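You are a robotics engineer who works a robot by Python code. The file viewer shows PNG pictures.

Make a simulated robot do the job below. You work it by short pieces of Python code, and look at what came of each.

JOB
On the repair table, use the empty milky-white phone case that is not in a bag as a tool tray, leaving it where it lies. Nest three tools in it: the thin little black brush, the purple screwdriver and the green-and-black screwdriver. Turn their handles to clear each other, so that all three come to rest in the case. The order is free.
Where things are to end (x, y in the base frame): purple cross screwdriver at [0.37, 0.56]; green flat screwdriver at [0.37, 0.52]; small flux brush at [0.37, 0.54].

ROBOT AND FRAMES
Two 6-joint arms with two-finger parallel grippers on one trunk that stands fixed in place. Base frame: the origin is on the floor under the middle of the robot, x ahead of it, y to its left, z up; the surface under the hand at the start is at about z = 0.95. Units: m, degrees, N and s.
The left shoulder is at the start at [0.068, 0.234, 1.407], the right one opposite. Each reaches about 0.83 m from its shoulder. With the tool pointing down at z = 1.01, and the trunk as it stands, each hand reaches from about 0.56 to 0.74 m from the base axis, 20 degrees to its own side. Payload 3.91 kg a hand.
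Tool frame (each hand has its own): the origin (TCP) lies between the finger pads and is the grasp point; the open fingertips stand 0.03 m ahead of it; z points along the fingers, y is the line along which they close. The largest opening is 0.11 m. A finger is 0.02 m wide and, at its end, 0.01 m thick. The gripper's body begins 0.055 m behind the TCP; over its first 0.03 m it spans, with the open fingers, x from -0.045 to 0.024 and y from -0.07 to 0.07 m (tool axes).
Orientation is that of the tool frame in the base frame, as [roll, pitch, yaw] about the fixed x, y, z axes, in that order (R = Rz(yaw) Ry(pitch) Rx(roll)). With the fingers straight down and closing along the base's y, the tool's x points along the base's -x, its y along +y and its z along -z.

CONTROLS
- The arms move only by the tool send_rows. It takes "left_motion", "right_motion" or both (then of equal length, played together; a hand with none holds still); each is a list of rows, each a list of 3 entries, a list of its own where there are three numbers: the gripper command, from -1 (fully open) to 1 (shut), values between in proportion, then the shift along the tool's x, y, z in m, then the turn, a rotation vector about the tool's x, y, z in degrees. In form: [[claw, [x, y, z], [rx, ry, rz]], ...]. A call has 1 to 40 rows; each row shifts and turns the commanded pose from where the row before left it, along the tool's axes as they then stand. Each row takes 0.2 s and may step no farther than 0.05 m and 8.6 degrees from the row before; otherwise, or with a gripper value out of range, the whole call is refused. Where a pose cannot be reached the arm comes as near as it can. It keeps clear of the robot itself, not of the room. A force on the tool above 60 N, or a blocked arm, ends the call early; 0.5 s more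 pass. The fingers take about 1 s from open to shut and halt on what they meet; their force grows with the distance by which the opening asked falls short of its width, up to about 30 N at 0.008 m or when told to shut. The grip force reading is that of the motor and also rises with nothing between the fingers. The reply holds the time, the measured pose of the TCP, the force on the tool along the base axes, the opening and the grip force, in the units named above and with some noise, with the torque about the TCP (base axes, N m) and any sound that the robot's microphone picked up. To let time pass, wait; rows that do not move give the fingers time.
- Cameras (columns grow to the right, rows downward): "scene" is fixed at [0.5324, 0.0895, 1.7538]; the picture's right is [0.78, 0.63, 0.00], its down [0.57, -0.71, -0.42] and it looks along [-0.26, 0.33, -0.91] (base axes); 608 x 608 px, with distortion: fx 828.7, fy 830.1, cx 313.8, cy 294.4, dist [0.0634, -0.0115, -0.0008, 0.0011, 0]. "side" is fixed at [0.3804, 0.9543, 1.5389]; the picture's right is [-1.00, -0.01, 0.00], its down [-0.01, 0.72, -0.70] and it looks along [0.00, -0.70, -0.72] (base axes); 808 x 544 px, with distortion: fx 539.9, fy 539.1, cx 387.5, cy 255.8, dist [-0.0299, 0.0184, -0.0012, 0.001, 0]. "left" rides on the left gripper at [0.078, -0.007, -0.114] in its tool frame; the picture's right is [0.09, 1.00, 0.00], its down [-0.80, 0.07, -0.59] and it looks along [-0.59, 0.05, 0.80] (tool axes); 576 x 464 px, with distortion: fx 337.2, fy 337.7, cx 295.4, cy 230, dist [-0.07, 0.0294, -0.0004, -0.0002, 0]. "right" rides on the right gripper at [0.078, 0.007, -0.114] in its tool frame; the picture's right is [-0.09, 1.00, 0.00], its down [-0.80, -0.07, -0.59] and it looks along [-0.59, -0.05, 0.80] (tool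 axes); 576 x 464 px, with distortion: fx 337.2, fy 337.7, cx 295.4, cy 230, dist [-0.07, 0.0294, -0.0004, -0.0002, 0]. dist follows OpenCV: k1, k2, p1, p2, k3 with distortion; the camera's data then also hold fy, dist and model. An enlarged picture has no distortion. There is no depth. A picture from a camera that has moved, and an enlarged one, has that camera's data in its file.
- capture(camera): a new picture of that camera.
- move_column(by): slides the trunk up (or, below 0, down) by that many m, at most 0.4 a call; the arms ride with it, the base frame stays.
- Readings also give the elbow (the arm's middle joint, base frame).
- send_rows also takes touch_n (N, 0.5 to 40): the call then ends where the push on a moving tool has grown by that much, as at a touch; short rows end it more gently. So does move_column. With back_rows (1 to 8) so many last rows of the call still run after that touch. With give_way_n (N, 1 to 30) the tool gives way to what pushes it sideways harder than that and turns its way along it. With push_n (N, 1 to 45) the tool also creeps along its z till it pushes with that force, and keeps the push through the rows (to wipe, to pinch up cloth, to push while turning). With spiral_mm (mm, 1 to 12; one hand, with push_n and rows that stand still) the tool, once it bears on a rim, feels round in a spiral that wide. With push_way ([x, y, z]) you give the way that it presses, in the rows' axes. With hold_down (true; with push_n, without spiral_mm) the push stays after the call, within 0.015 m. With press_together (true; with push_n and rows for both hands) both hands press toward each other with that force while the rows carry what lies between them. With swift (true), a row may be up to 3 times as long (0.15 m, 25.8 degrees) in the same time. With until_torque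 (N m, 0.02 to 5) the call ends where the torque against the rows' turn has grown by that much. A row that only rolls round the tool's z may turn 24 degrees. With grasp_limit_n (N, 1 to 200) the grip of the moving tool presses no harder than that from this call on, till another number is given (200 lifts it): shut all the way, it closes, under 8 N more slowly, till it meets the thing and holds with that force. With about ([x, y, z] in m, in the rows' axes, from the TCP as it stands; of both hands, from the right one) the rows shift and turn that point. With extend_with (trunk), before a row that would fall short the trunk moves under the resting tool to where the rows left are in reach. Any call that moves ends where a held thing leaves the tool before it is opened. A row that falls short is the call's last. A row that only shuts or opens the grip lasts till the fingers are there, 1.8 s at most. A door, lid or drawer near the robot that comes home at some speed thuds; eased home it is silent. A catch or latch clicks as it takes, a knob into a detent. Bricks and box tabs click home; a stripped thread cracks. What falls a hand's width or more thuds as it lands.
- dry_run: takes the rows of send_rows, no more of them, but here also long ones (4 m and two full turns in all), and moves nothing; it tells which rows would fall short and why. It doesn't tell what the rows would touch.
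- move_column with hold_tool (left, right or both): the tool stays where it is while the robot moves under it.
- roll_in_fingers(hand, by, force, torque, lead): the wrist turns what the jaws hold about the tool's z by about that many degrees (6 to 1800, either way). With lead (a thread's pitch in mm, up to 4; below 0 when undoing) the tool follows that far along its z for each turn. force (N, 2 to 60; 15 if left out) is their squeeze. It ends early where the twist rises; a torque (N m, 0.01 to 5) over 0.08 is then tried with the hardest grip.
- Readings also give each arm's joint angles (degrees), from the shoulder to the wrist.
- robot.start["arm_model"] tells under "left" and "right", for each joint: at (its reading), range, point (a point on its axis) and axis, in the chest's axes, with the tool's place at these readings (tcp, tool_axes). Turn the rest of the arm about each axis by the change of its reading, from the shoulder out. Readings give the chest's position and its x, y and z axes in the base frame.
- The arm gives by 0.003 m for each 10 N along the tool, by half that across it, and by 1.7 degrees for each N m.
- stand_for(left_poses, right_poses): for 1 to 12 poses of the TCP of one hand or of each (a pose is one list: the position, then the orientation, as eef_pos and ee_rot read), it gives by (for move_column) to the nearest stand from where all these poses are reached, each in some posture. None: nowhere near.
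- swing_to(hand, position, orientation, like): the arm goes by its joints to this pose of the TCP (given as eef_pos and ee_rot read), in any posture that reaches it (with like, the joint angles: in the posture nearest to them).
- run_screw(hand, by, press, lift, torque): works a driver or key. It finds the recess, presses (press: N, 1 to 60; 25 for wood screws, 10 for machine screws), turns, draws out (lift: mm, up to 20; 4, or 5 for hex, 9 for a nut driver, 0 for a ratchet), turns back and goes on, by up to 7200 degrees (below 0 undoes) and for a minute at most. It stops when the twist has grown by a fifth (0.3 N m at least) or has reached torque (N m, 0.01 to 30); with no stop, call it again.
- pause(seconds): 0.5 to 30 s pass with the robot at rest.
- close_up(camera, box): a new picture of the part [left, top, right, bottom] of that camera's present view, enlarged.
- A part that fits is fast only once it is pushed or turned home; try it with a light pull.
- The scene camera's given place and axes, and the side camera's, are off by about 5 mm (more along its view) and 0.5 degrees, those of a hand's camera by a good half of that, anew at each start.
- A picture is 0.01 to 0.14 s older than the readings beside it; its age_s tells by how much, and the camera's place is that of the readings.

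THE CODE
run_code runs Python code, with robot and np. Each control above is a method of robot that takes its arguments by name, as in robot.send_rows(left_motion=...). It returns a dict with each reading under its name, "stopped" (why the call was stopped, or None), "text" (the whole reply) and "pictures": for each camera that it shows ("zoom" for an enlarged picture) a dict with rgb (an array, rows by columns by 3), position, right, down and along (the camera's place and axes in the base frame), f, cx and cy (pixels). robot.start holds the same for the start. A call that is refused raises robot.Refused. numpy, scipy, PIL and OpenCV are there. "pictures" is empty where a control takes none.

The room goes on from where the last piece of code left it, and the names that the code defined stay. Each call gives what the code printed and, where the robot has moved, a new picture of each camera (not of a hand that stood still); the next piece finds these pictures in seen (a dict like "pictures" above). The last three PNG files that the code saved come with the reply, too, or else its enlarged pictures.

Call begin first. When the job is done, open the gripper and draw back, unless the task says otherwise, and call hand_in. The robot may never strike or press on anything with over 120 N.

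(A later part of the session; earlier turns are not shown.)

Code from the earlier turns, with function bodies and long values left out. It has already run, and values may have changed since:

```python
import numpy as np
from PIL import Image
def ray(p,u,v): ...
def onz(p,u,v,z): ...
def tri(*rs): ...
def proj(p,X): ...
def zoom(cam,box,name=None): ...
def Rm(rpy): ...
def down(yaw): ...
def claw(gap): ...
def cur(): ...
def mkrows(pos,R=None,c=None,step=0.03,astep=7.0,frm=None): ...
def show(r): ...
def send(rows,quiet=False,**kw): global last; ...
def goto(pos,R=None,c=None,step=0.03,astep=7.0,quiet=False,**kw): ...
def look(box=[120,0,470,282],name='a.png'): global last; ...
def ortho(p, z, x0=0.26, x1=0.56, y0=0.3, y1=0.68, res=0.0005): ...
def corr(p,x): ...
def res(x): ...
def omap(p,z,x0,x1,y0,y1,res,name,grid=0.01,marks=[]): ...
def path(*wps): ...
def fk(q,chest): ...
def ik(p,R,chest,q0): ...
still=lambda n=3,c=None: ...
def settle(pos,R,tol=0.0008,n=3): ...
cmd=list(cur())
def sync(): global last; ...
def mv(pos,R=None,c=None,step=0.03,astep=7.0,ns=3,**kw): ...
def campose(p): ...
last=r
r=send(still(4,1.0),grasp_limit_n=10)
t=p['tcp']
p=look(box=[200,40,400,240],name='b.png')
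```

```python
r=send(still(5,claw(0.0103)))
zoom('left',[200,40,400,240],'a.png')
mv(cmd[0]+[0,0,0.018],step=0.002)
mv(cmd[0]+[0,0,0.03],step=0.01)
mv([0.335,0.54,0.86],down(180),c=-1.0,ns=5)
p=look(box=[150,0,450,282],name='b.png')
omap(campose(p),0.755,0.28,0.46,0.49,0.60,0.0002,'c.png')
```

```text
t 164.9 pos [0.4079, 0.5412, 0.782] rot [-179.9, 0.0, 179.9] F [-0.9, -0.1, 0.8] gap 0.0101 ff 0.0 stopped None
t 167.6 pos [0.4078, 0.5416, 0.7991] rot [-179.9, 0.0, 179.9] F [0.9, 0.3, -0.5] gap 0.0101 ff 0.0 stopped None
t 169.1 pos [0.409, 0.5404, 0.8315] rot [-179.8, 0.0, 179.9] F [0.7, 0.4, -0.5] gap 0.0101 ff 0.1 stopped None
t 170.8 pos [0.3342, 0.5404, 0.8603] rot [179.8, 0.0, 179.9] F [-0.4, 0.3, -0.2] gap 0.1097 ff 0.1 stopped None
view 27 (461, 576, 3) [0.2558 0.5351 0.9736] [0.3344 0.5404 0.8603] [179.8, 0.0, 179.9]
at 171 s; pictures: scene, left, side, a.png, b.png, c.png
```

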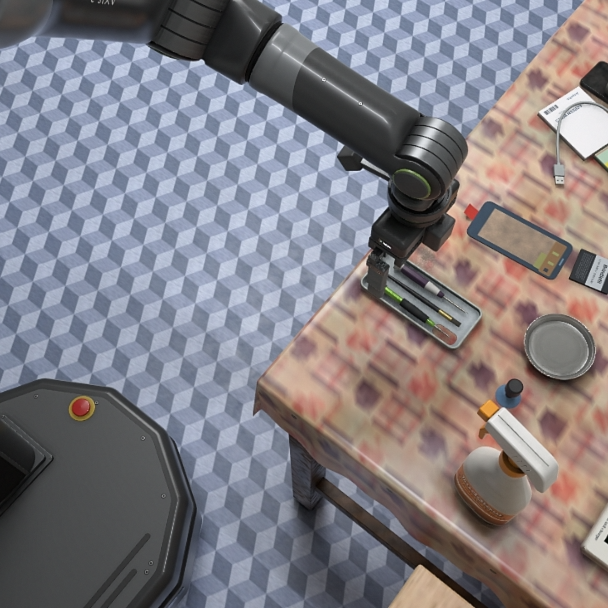

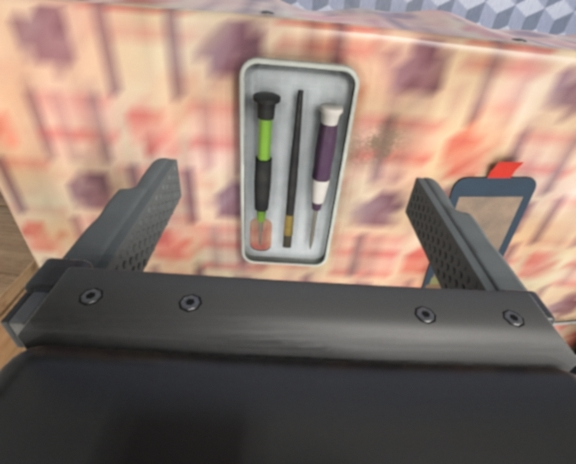

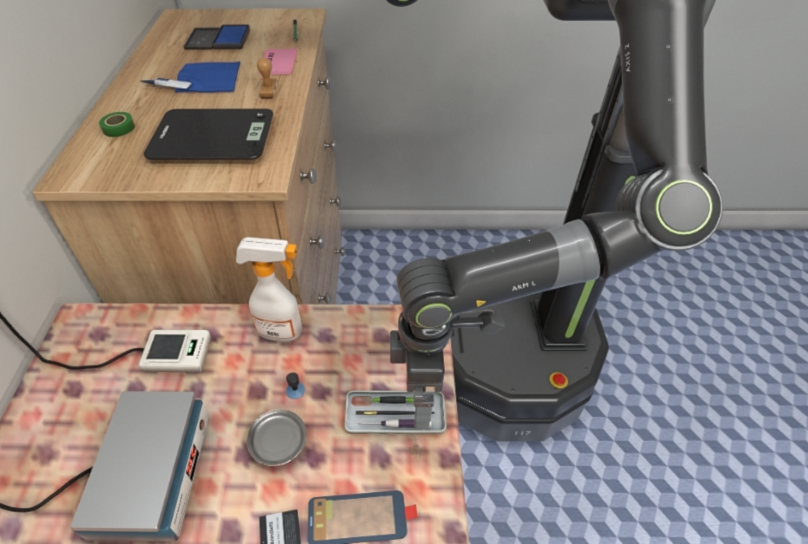

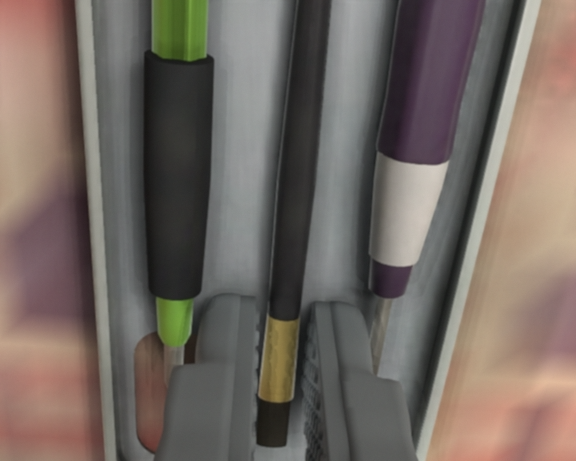

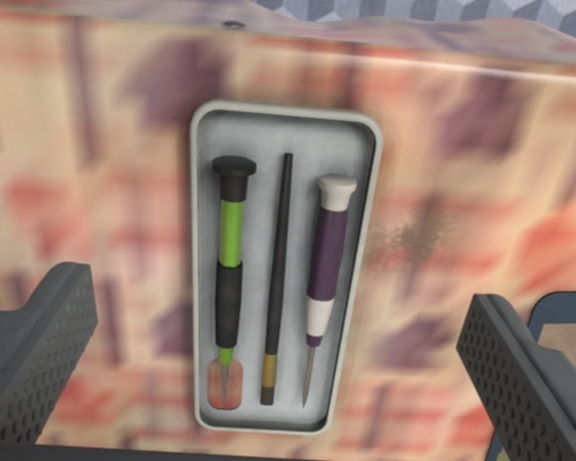

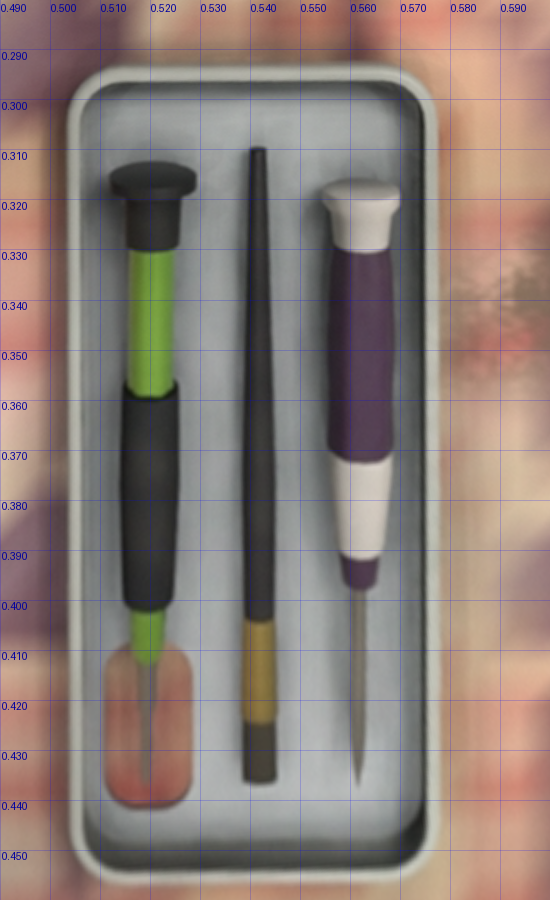

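```python
mv([0.30,0.56,0.92],down(180))
mv([0.20,0.59,0.98],down(180))
r=robot.pause(seconds=3); last=r; show(r)
S1=zoom('scene',[345,225,535,415],'a.png')
D1=zoom('side',[300,340,470,480],'b.png')
a=robot.capture(camera='side')['pictures']['side']['rgb'].astype(float); b=robot.start['pictures']['side']['rgb'].astype(float)
a2=robot.capture(camera='scene')['pictures']['scene']['rgb'].astype(float); b2=robot.start['pictures']['scene']['rgb'].astype(float)
d=np.clip(np.abs(a-b).max(2)*3,0,255).astype(np.uint8); d2=np.clip(np.abs(a2-b2).max(2)*3,0,255).astype(np.uint8)
out=np.zeros((608,808+608),np.uint8); out[:544,:808]=d; out[:,808:]=d2
Image.fromarray(out).save('c.png')
```

```text
t 172.6 pos [0.3017, 0.561, 0.919] rot [179.8, 0.0, 179.9] F [0.6, -0.3, -1.1] gap 0.1097 ff 0.0 stopped None
t 174.9 pos [0.2001, 0.5909, 0.98] rot [179.8, 0.0, 179.9] F [-1.0, 0.2, -0.3] gap 0.1097 ff 0.1 stopped None
t 177.9 pos [0.2001, 0.5909, 0.9801] rot [179.8, 0.0, 179.9] F [-0.1, 0.4, -0.4] gap 0.1097 ff 0.1 stopped None
at 178 s; pictures: scene, left, side, a.png, b.png, c.png
```

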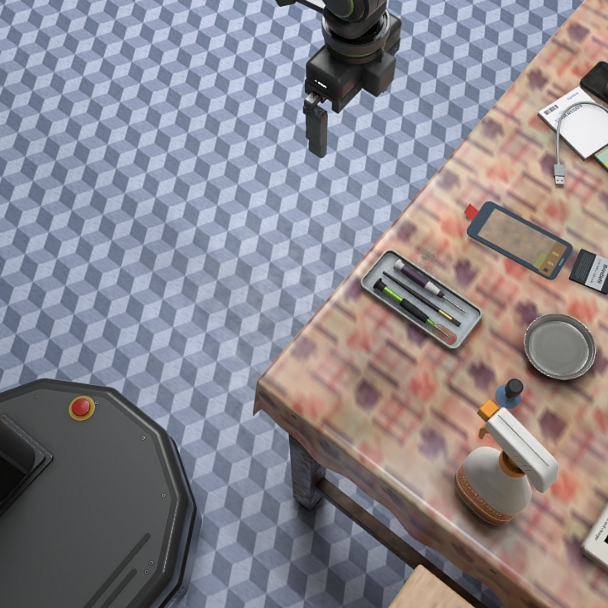

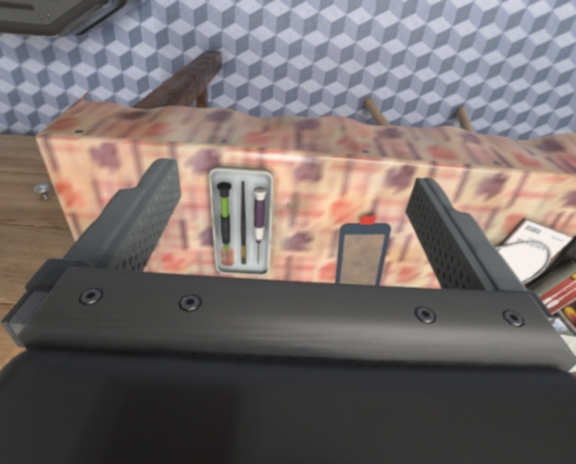

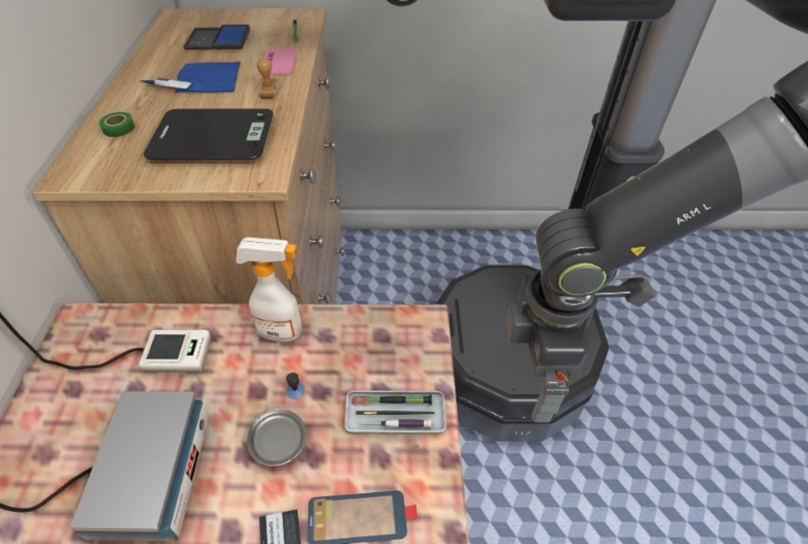

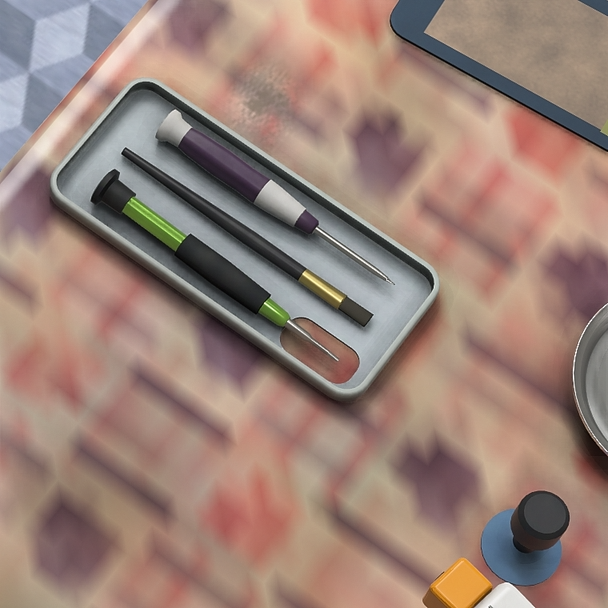

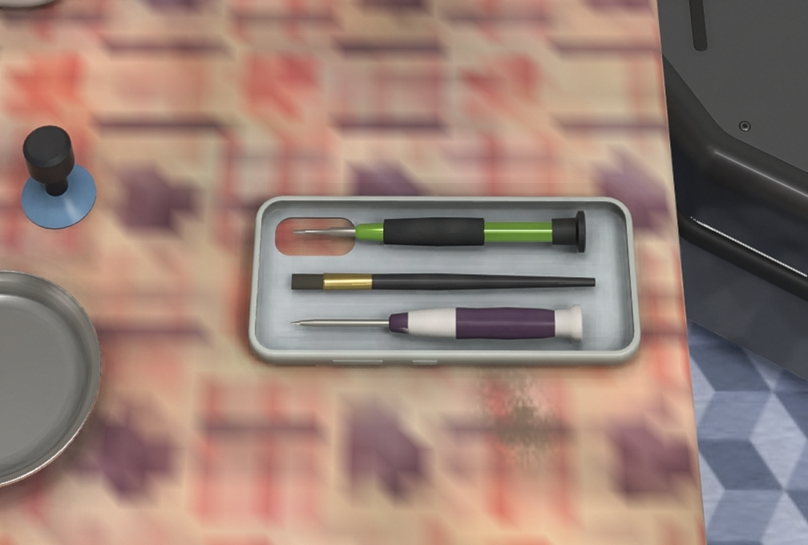

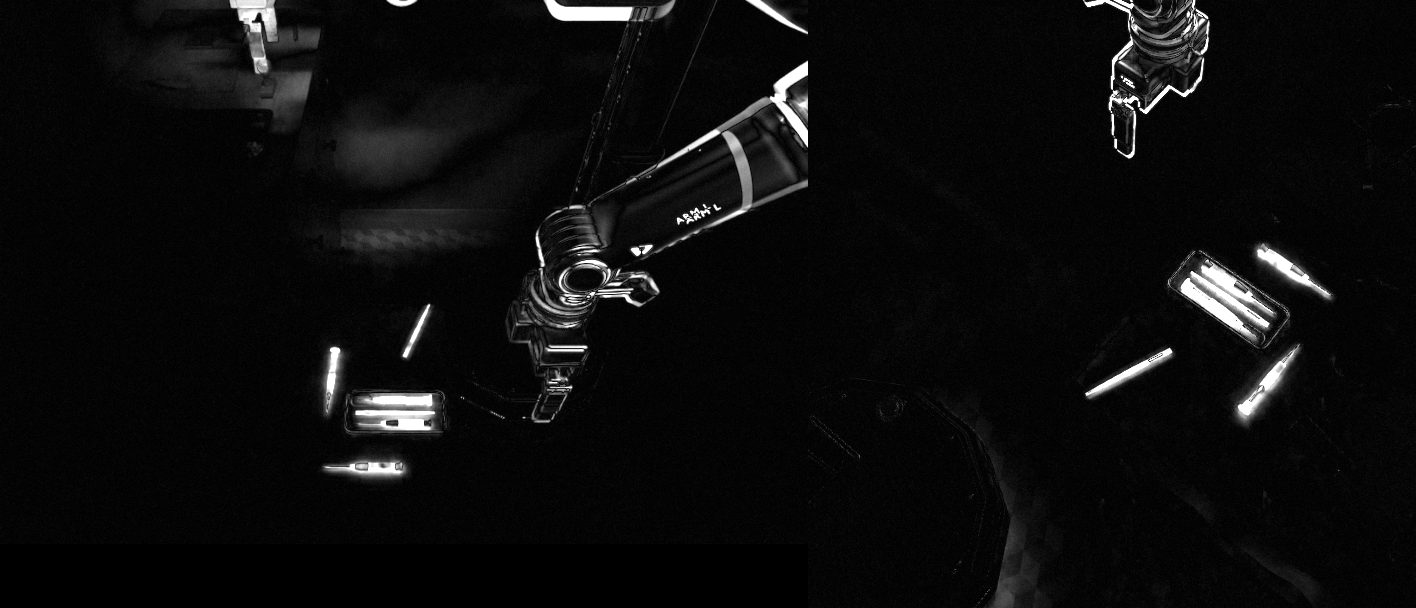

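Request:
hand_in()

```text
Handed in.
```

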